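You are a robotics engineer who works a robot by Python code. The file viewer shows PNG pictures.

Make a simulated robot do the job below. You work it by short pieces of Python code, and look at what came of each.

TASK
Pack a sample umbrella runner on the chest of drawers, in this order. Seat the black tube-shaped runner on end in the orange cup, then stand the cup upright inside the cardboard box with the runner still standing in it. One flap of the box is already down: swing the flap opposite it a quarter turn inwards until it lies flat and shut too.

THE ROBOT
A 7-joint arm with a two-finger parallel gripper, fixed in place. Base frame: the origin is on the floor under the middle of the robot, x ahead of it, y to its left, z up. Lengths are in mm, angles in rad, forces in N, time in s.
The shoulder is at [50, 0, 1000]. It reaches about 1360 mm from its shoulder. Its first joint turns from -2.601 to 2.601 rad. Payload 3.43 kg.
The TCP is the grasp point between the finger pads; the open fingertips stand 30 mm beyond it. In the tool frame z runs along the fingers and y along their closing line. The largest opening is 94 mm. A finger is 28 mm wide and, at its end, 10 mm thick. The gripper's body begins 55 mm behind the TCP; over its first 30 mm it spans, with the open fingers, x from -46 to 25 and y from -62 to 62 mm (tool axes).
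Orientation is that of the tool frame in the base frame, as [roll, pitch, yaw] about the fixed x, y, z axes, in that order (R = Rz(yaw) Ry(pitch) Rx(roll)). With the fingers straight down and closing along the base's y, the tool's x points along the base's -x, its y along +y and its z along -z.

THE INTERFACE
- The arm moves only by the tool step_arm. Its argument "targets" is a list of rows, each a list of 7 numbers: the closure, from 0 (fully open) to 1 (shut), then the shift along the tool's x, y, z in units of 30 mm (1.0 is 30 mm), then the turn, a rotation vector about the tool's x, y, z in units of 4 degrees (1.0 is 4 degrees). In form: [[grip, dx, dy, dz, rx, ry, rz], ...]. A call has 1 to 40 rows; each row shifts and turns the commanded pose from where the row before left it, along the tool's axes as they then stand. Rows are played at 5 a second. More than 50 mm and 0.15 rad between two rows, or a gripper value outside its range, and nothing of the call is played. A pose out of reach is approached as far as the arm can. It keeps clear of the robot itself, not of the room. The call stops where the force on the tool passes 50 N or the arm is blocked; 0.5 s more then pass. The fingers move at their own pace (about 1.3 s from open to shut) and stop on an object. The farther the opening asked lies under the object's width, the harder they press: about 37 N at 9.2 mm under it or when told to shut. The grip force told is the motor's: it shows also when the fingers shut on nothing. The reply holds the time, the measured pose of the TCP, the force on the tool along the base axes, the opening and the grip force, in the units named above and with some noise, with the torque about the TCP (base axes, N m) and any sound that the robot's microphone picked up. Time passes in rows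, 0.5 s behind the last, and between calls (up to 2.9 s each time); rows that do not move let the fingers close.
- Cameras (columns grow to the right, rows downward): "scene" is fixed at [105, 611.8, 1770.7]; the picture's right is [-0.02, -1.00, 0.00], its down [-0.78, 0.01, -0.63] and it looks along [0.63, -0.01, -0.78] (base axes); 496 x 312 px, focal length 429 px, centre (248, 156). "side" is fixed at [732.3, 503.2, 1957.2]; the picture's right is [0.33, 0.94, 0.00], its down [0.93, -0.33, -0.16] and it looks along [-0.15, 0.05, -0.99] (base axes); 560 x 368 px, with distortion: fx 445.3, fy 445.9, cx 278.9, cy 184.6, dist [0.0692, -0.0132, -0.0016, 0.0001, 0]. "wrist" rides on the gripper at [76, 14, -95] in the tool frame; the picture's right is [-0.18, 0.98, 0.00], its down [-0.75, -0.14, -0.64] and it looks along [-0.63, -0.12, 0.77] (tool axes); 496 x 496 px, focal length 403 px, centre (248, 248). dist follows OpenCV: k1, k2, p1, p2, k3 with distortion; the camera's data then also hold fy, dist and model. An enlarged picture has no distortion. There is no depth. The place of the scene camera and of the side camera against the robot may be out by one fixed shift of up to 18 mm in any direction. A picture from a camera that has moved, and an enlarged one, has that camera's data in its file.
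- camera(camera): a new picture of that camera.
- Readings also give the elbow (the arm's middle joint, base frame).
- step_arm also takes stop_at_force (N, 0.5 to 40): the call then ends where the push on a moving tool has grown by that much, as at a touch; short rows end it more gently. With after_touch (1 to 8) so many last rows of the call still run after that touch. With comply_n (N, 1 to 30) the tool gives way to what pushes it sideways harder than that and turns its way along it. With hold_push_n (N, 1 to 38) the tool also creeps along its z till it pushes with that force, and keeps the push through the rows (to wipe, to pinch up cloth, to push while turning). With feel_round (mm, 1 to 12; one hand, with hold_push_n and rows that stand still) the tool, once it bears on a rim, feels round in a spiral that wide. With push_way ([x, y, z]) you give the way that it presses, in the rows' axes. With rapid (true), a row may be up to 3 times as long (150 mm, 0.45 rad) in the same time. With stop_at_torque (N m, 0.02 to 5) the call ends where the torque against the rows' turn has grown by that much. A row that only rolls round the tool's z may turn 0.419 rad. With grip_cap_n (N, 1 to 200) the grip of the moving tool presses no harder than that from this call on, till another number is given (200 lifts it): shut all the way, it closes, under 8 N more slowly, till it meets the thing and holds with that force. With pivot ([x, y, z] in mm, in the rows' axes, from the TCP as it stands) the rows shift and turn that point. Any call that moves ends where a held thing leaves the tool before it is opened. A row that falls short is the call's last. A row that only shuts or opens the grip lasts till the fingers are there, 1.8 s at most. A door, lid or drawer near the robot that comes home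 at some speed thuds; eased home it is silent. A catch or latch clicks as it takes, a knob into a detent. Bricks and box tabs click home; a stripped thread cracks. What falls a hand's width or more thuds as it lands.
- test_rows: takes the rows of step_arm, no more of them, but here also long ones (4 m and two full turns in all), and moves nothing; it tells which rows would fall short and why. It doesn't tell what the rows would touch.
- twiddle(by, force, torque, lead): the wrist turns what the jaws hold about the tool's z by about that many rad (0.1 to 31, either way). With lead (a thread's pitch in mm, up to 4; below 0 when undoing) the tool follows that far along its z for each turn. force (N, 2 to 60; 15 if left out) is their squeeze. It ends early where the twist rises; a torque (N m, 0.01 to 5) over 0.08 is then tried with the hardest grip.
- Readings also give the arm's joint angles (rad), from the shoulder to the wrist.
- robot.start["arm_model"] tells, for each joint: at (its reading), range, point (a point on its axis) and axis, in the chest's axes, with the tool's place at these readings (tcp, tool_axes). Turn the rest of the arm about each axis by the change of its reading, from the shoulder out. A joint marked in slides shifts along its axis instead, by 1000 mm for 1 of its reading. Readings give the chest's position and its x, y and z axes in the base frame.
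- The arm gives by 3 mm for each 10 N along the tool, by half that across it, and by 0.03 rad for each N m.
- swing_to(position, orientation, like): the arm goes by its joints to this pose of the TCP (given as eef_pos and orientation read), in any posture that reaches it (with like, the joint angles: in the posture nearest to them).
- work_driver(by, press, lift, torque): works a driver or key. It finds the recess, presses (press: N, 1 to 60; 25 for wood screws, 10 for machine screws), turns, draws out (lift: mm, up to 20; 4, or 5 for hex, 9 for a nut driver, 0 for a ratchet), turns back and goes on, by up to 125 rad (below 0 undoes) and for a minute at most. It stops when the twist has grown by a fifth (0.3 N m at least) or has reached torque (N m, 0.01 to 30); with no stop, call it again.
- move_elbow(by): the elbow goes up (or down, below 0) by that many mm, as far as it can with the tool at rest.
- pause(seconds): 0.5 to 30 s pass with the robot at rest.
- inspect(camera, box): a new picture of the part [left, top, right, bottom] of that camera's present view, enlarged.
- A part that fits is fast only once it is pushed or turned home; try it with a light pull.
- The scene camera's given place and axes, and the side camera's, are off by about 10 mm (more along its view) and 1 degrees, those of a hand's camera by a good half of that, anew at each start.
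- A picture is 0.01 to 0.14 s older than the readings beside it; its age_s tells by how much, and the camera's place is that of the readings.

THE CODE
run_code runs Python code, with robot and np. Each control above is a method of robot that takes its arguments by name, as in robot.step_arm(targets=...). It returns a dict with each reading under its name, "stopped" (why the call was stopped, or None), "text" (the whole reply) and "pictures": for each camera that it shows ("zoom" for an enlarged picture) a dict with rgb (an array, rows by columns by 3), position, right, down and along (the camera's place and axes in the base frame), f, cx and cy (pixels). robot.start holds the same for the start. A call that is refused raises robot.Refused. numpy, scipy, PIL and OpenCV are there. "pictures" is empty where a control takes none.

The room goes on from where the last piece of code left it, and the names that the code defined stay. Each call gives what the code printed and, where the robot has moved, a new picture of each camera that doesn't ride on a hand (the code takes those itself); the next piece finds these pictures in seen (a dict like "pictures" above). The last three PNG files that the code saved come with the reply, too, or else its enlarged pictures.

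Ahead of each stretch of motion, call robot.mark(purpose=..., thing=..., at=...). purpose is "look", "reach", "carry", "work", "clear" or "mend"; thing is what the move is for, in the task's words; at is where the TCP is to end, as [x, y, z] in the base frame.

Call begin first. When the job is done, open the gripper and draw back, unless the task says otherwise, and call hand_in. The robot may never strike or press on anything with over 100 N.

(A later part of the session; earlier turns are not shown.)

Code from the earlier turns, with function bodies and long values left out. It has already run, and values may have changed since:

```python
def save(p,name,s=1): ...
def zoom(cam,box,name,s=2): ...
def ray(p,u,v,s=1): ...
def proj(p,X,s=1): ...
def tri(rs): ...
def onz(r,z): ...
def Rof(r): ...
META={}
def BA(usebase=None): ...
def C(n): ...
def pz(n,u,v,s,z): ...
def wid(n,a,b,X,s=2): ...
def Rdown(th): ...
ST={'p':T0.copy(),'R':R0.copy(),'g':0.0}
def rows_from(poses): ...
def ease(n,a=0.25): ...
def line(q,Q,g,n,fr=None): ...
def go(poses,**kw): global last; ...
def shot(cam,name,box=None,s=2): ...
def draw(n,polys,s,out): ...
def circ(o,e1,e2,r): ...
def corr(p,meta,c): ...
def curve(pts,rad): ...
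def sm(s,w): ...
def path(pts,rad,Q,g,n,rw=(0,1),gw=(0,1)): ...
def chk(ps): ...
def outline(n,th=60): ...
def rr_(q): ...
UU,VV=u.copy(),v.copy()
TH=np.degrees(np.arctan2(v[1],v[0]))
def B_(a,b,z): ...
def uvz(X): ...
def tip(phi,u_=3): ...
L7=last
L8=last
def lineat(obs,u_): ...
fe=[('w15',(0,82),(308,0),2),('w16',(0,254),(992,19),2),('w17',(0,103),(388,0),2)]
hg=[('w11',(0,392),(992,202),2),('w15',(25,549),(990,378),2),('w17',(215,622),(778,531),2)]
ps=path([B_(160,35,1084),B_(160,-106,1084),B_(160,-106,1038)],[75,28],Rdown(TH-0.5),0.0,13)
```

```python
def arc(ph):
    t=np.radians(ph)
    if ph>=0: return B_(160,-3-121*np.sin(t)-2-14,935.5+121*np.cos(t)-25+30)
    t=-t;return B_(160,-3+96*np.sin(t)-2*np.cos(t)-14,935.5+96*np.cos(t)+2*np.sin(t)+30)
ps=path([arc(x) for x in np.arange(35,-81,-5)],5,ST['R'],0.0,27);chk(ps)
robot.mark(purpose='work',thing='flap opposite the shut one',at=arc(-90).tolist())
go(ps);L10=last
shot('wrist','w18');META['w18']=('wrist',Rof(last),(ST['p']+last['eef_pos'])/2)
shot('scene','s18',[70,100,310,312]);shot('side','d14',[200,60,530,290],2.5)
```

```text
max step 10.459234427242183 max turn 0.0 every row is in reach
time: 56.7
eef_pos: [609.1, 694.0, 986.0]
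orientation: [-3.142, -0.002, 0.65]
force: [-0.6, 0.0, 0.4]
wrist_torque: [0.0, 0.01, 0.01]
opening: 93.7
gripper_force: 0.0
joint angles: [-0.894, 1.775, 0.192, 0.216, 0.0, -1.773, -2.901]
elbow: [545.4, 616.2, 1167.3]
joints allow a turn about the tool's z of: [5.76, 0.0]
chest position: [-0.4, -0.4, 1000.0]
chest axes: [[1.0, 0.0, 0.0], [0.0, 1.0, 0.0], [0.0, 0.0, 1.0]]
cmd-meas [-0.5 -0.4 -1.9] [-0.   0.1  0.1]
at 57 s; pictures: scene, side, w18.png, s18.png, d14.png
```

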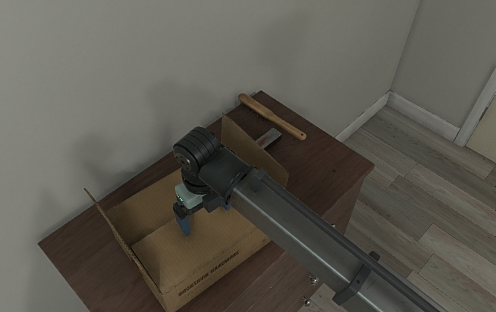

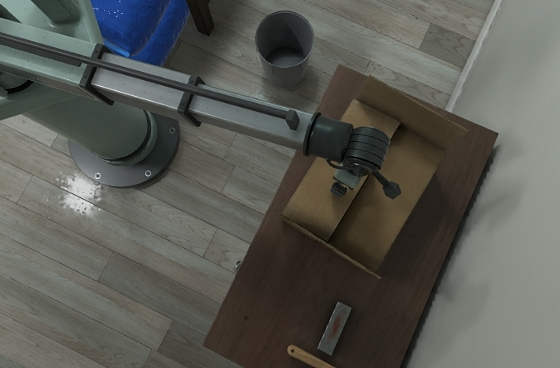

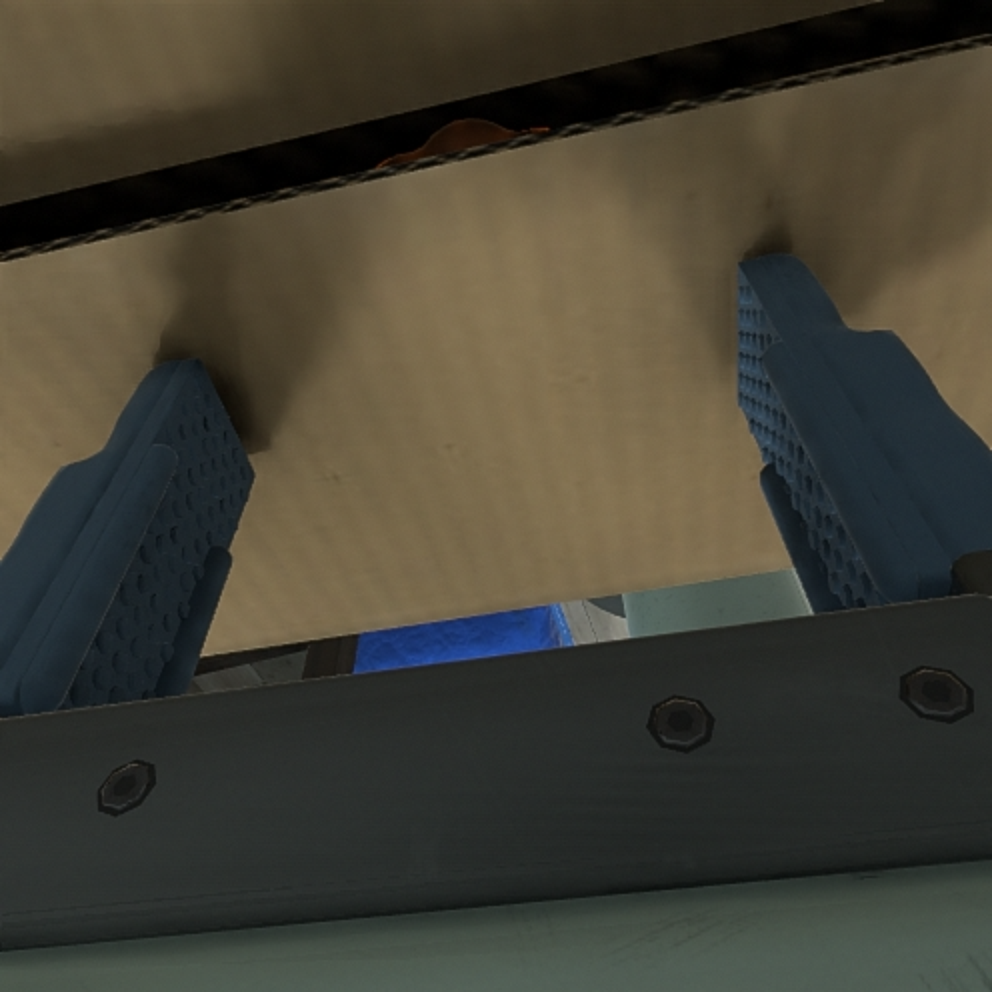

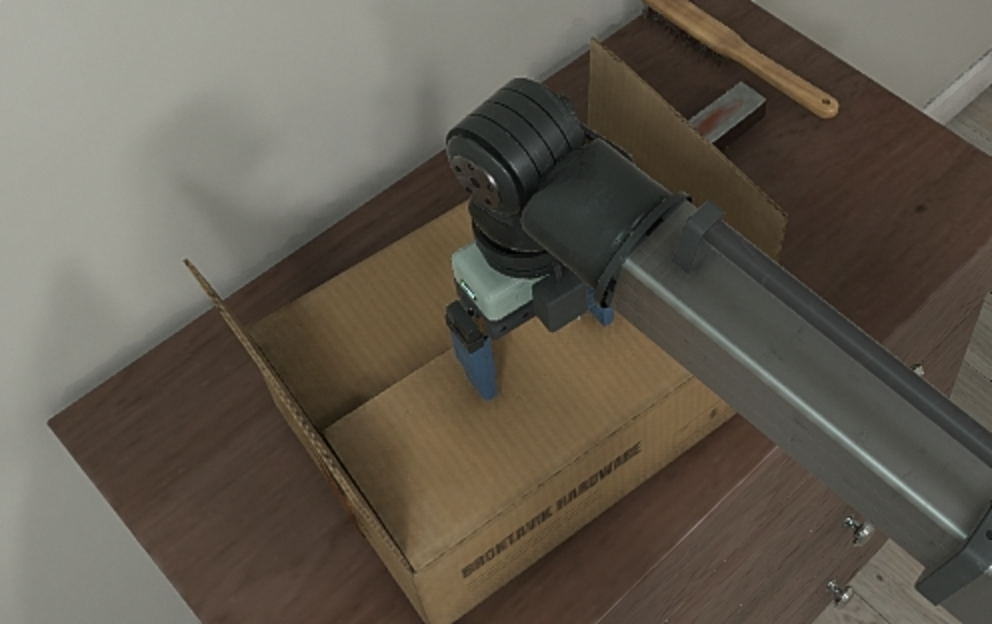

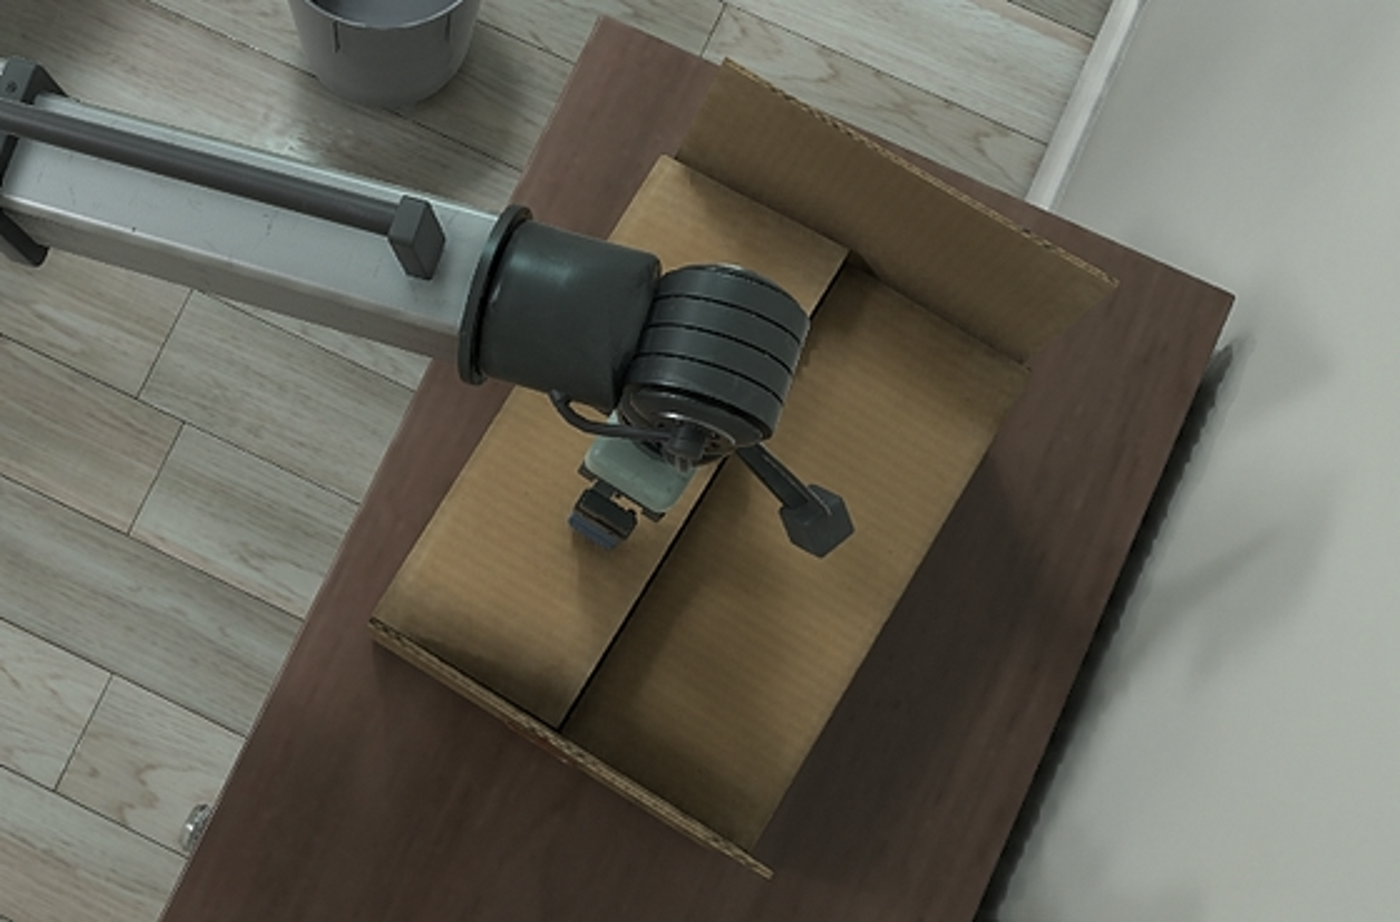

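```python
print('edge now',lineat([('w18',(0,262),(992,45),2),('s18',(326,429),(452,347),2)],160))
go(line(arc(-90),ST['R'],0.0,8),stop_at_force=2.5);L11=last
shot('wrist','w19');META['w19']=('wrist',Rof(last),(ST['p']+last['eef_pos'])/2)
shot('scene','s19',[95,185,235,295]);shot('side','d15',[200,60,530,290],2.5)
```

```text
edge now (array([117.3, 961.3]), array([-0.,  0.]))
time: 59.2
eef_pos: [609.5, 695.2, 968.8]
orientation: [-3.142, -0.002, 0.65]
force: [-0.1, -0.3, -0.1]
wrist_torque: [0.0, -0.01, 0.0]
opening: 93.7
gripper_force: 0.1
joint angles: [-0.894, 1.758, 0.192, 0.216, 0.0, -1.756, -2.901]
elbow: [546.2, 616.2, 1150.4]
joints allow a turn about the tool's z of: [5.76, 0.0]
chest position: [-0.4, -0.4, 1000.0]
chest axes: [[1.0, 0.0, 0.0], [0.0, 1.0, 0.0], [0.0, 0.0, 1.0]]
heard: thud
stopped in row 8: the force on the tool changed by as much as was asked; the commanded pose now lies on the row's line, as far along as the tool got
STOPPED stopped in row 8: the force on the tool changed by as much as was asked; the commanded pose now lies on the row's line, as far along as the tool got
cmd-meas [0. 0. 0.] [0. 0. 0.]
at 59 s; pictures: scene, side, w19.png, s19.png, d15.png
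```

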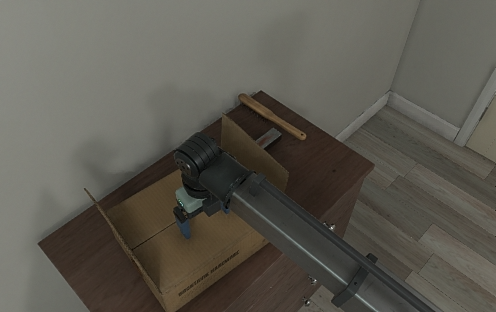

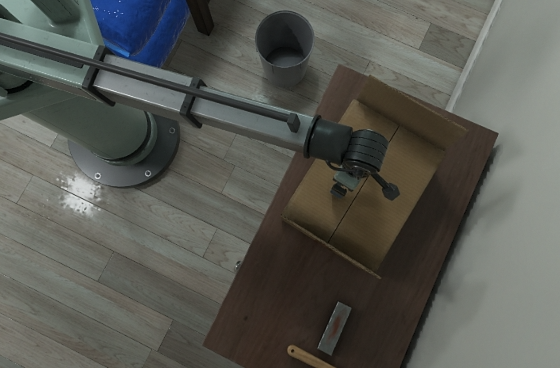

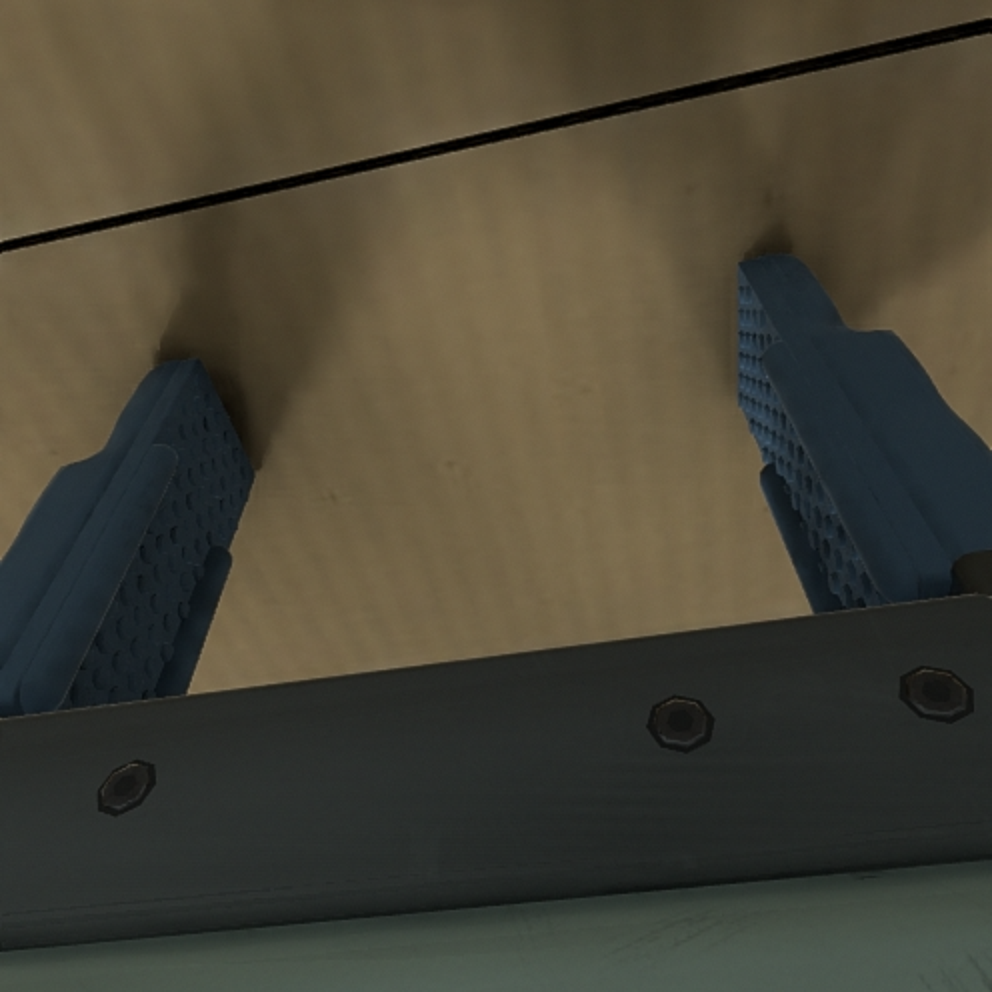

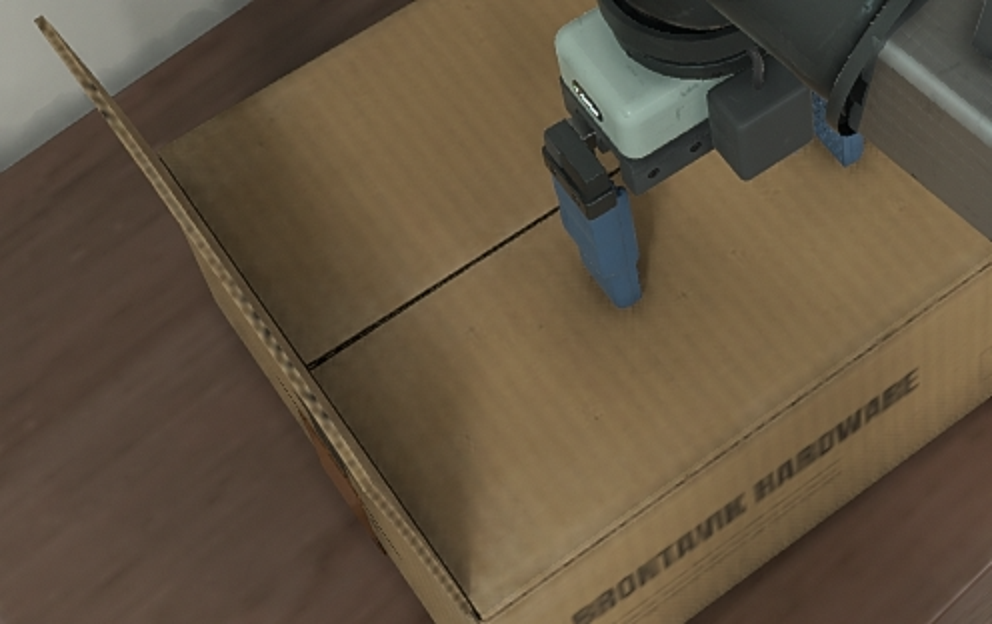

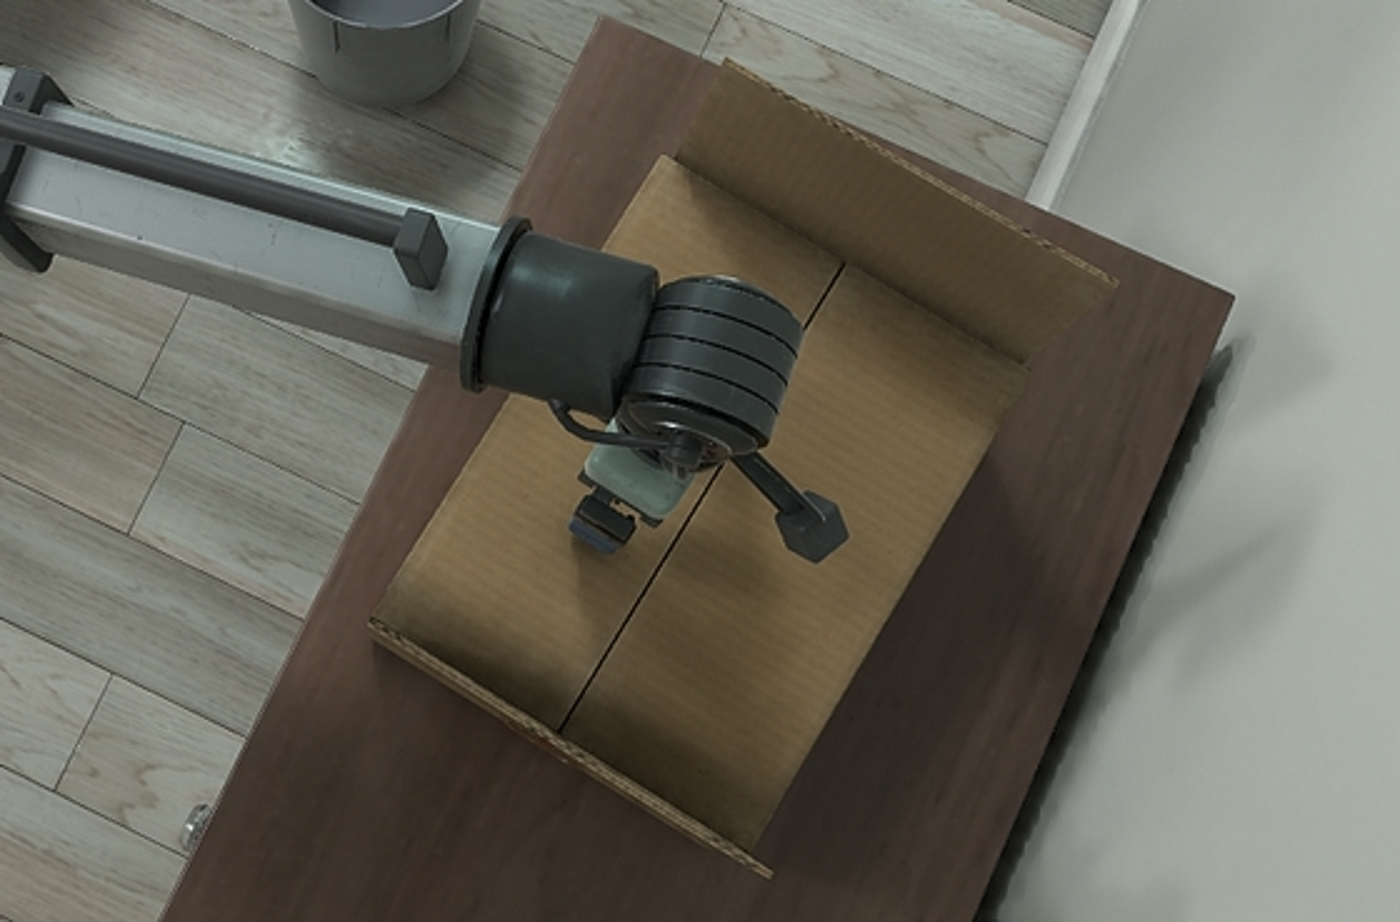

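```python
robot.mark(purpose='clear',thing='flap of the cardboard box',at=B_(160,30,1115).tolist())
ps=line(B_(160,30,1115),ST['R'],0.0,9);chk(ps)
go(ps)
shot('scene','s20',[70,100,310,312]);shot('side','d16',[200,60,530,290],2.5);shot('scene','s21',[120,170,260,262])
```

```text
max step 21.477514640758525 max turn 0.0 every row is in reach
time: 61.2
eef_pos: [571.5, 663.0, 1115.3]
orientation: [-3.142, -0.003, 0.65]
force: [0.0, -0.3, 1.2]
wrist_torque: [0.0, -0.04, 0.01]
opening: 93.7
gripper_force: 0.1
joint angles: [-0.904, 1.929, 0.188, 0.211, -0.002, -1.925, -2.889]
elbow: [514.0, 590.9, 1279.0]
joints allow a turn about the tool's z of: [5.76, 0.0]
chest position: [-0.4, -0.4, 1000.0]
chest axes: [[1.0, 0.0, 0.0], [0.0, 1.0, 0.0], [0.0, 0.0, 1.0]]
cmd-meas [-0.2  1.7 -0.3] [0.  0.1 0. ]
at 61 s; pictures: scene, side, s20.png, d16.png, s21.png
```

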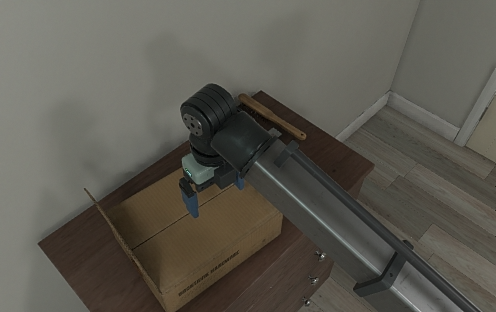

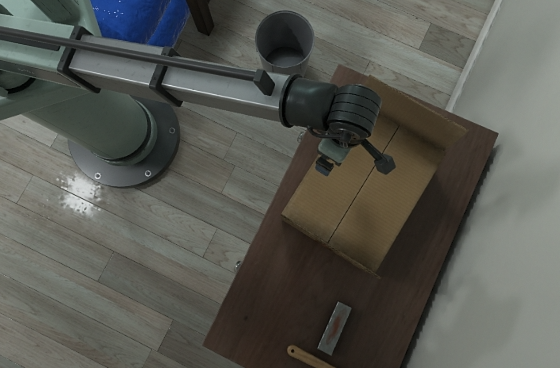

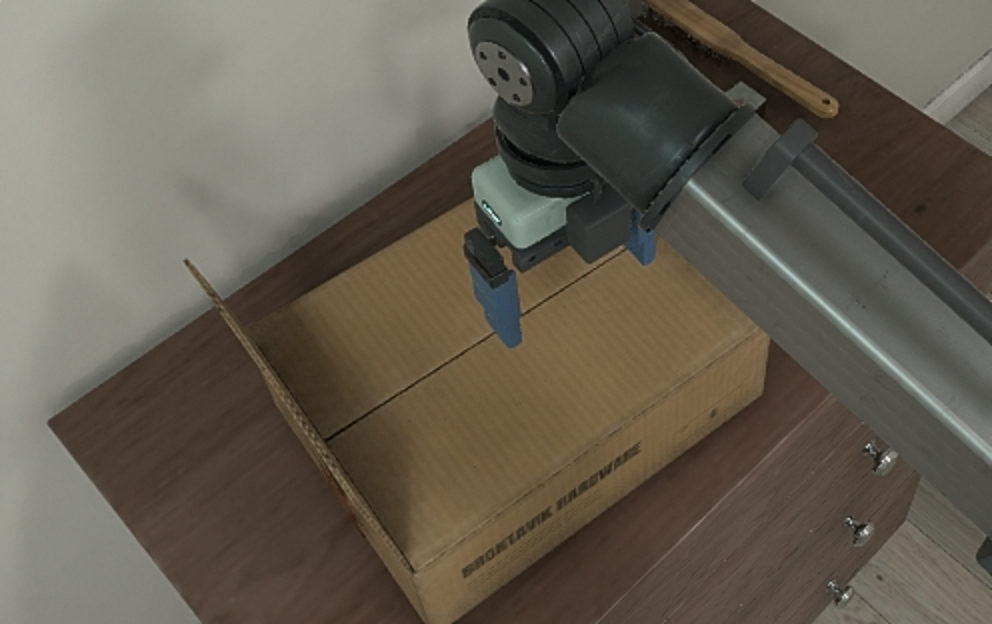

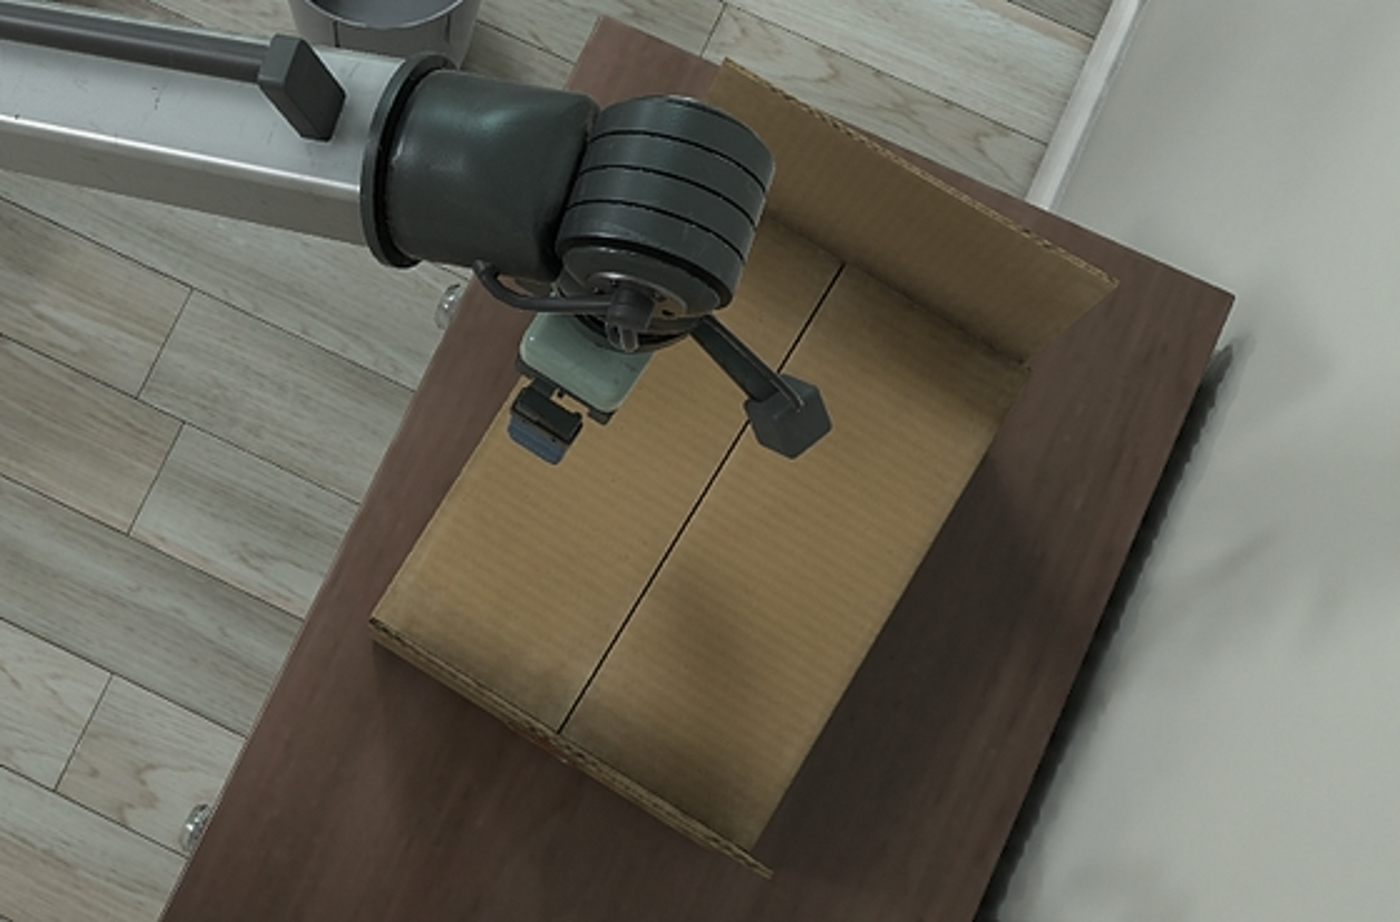

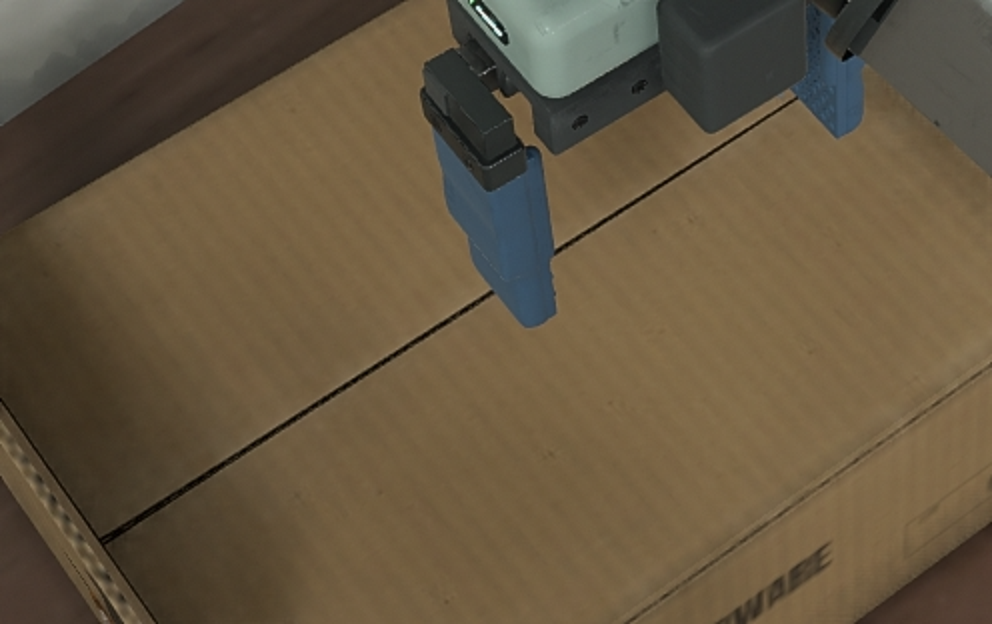

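Request:
hand_in()

```text
Handed in.
```

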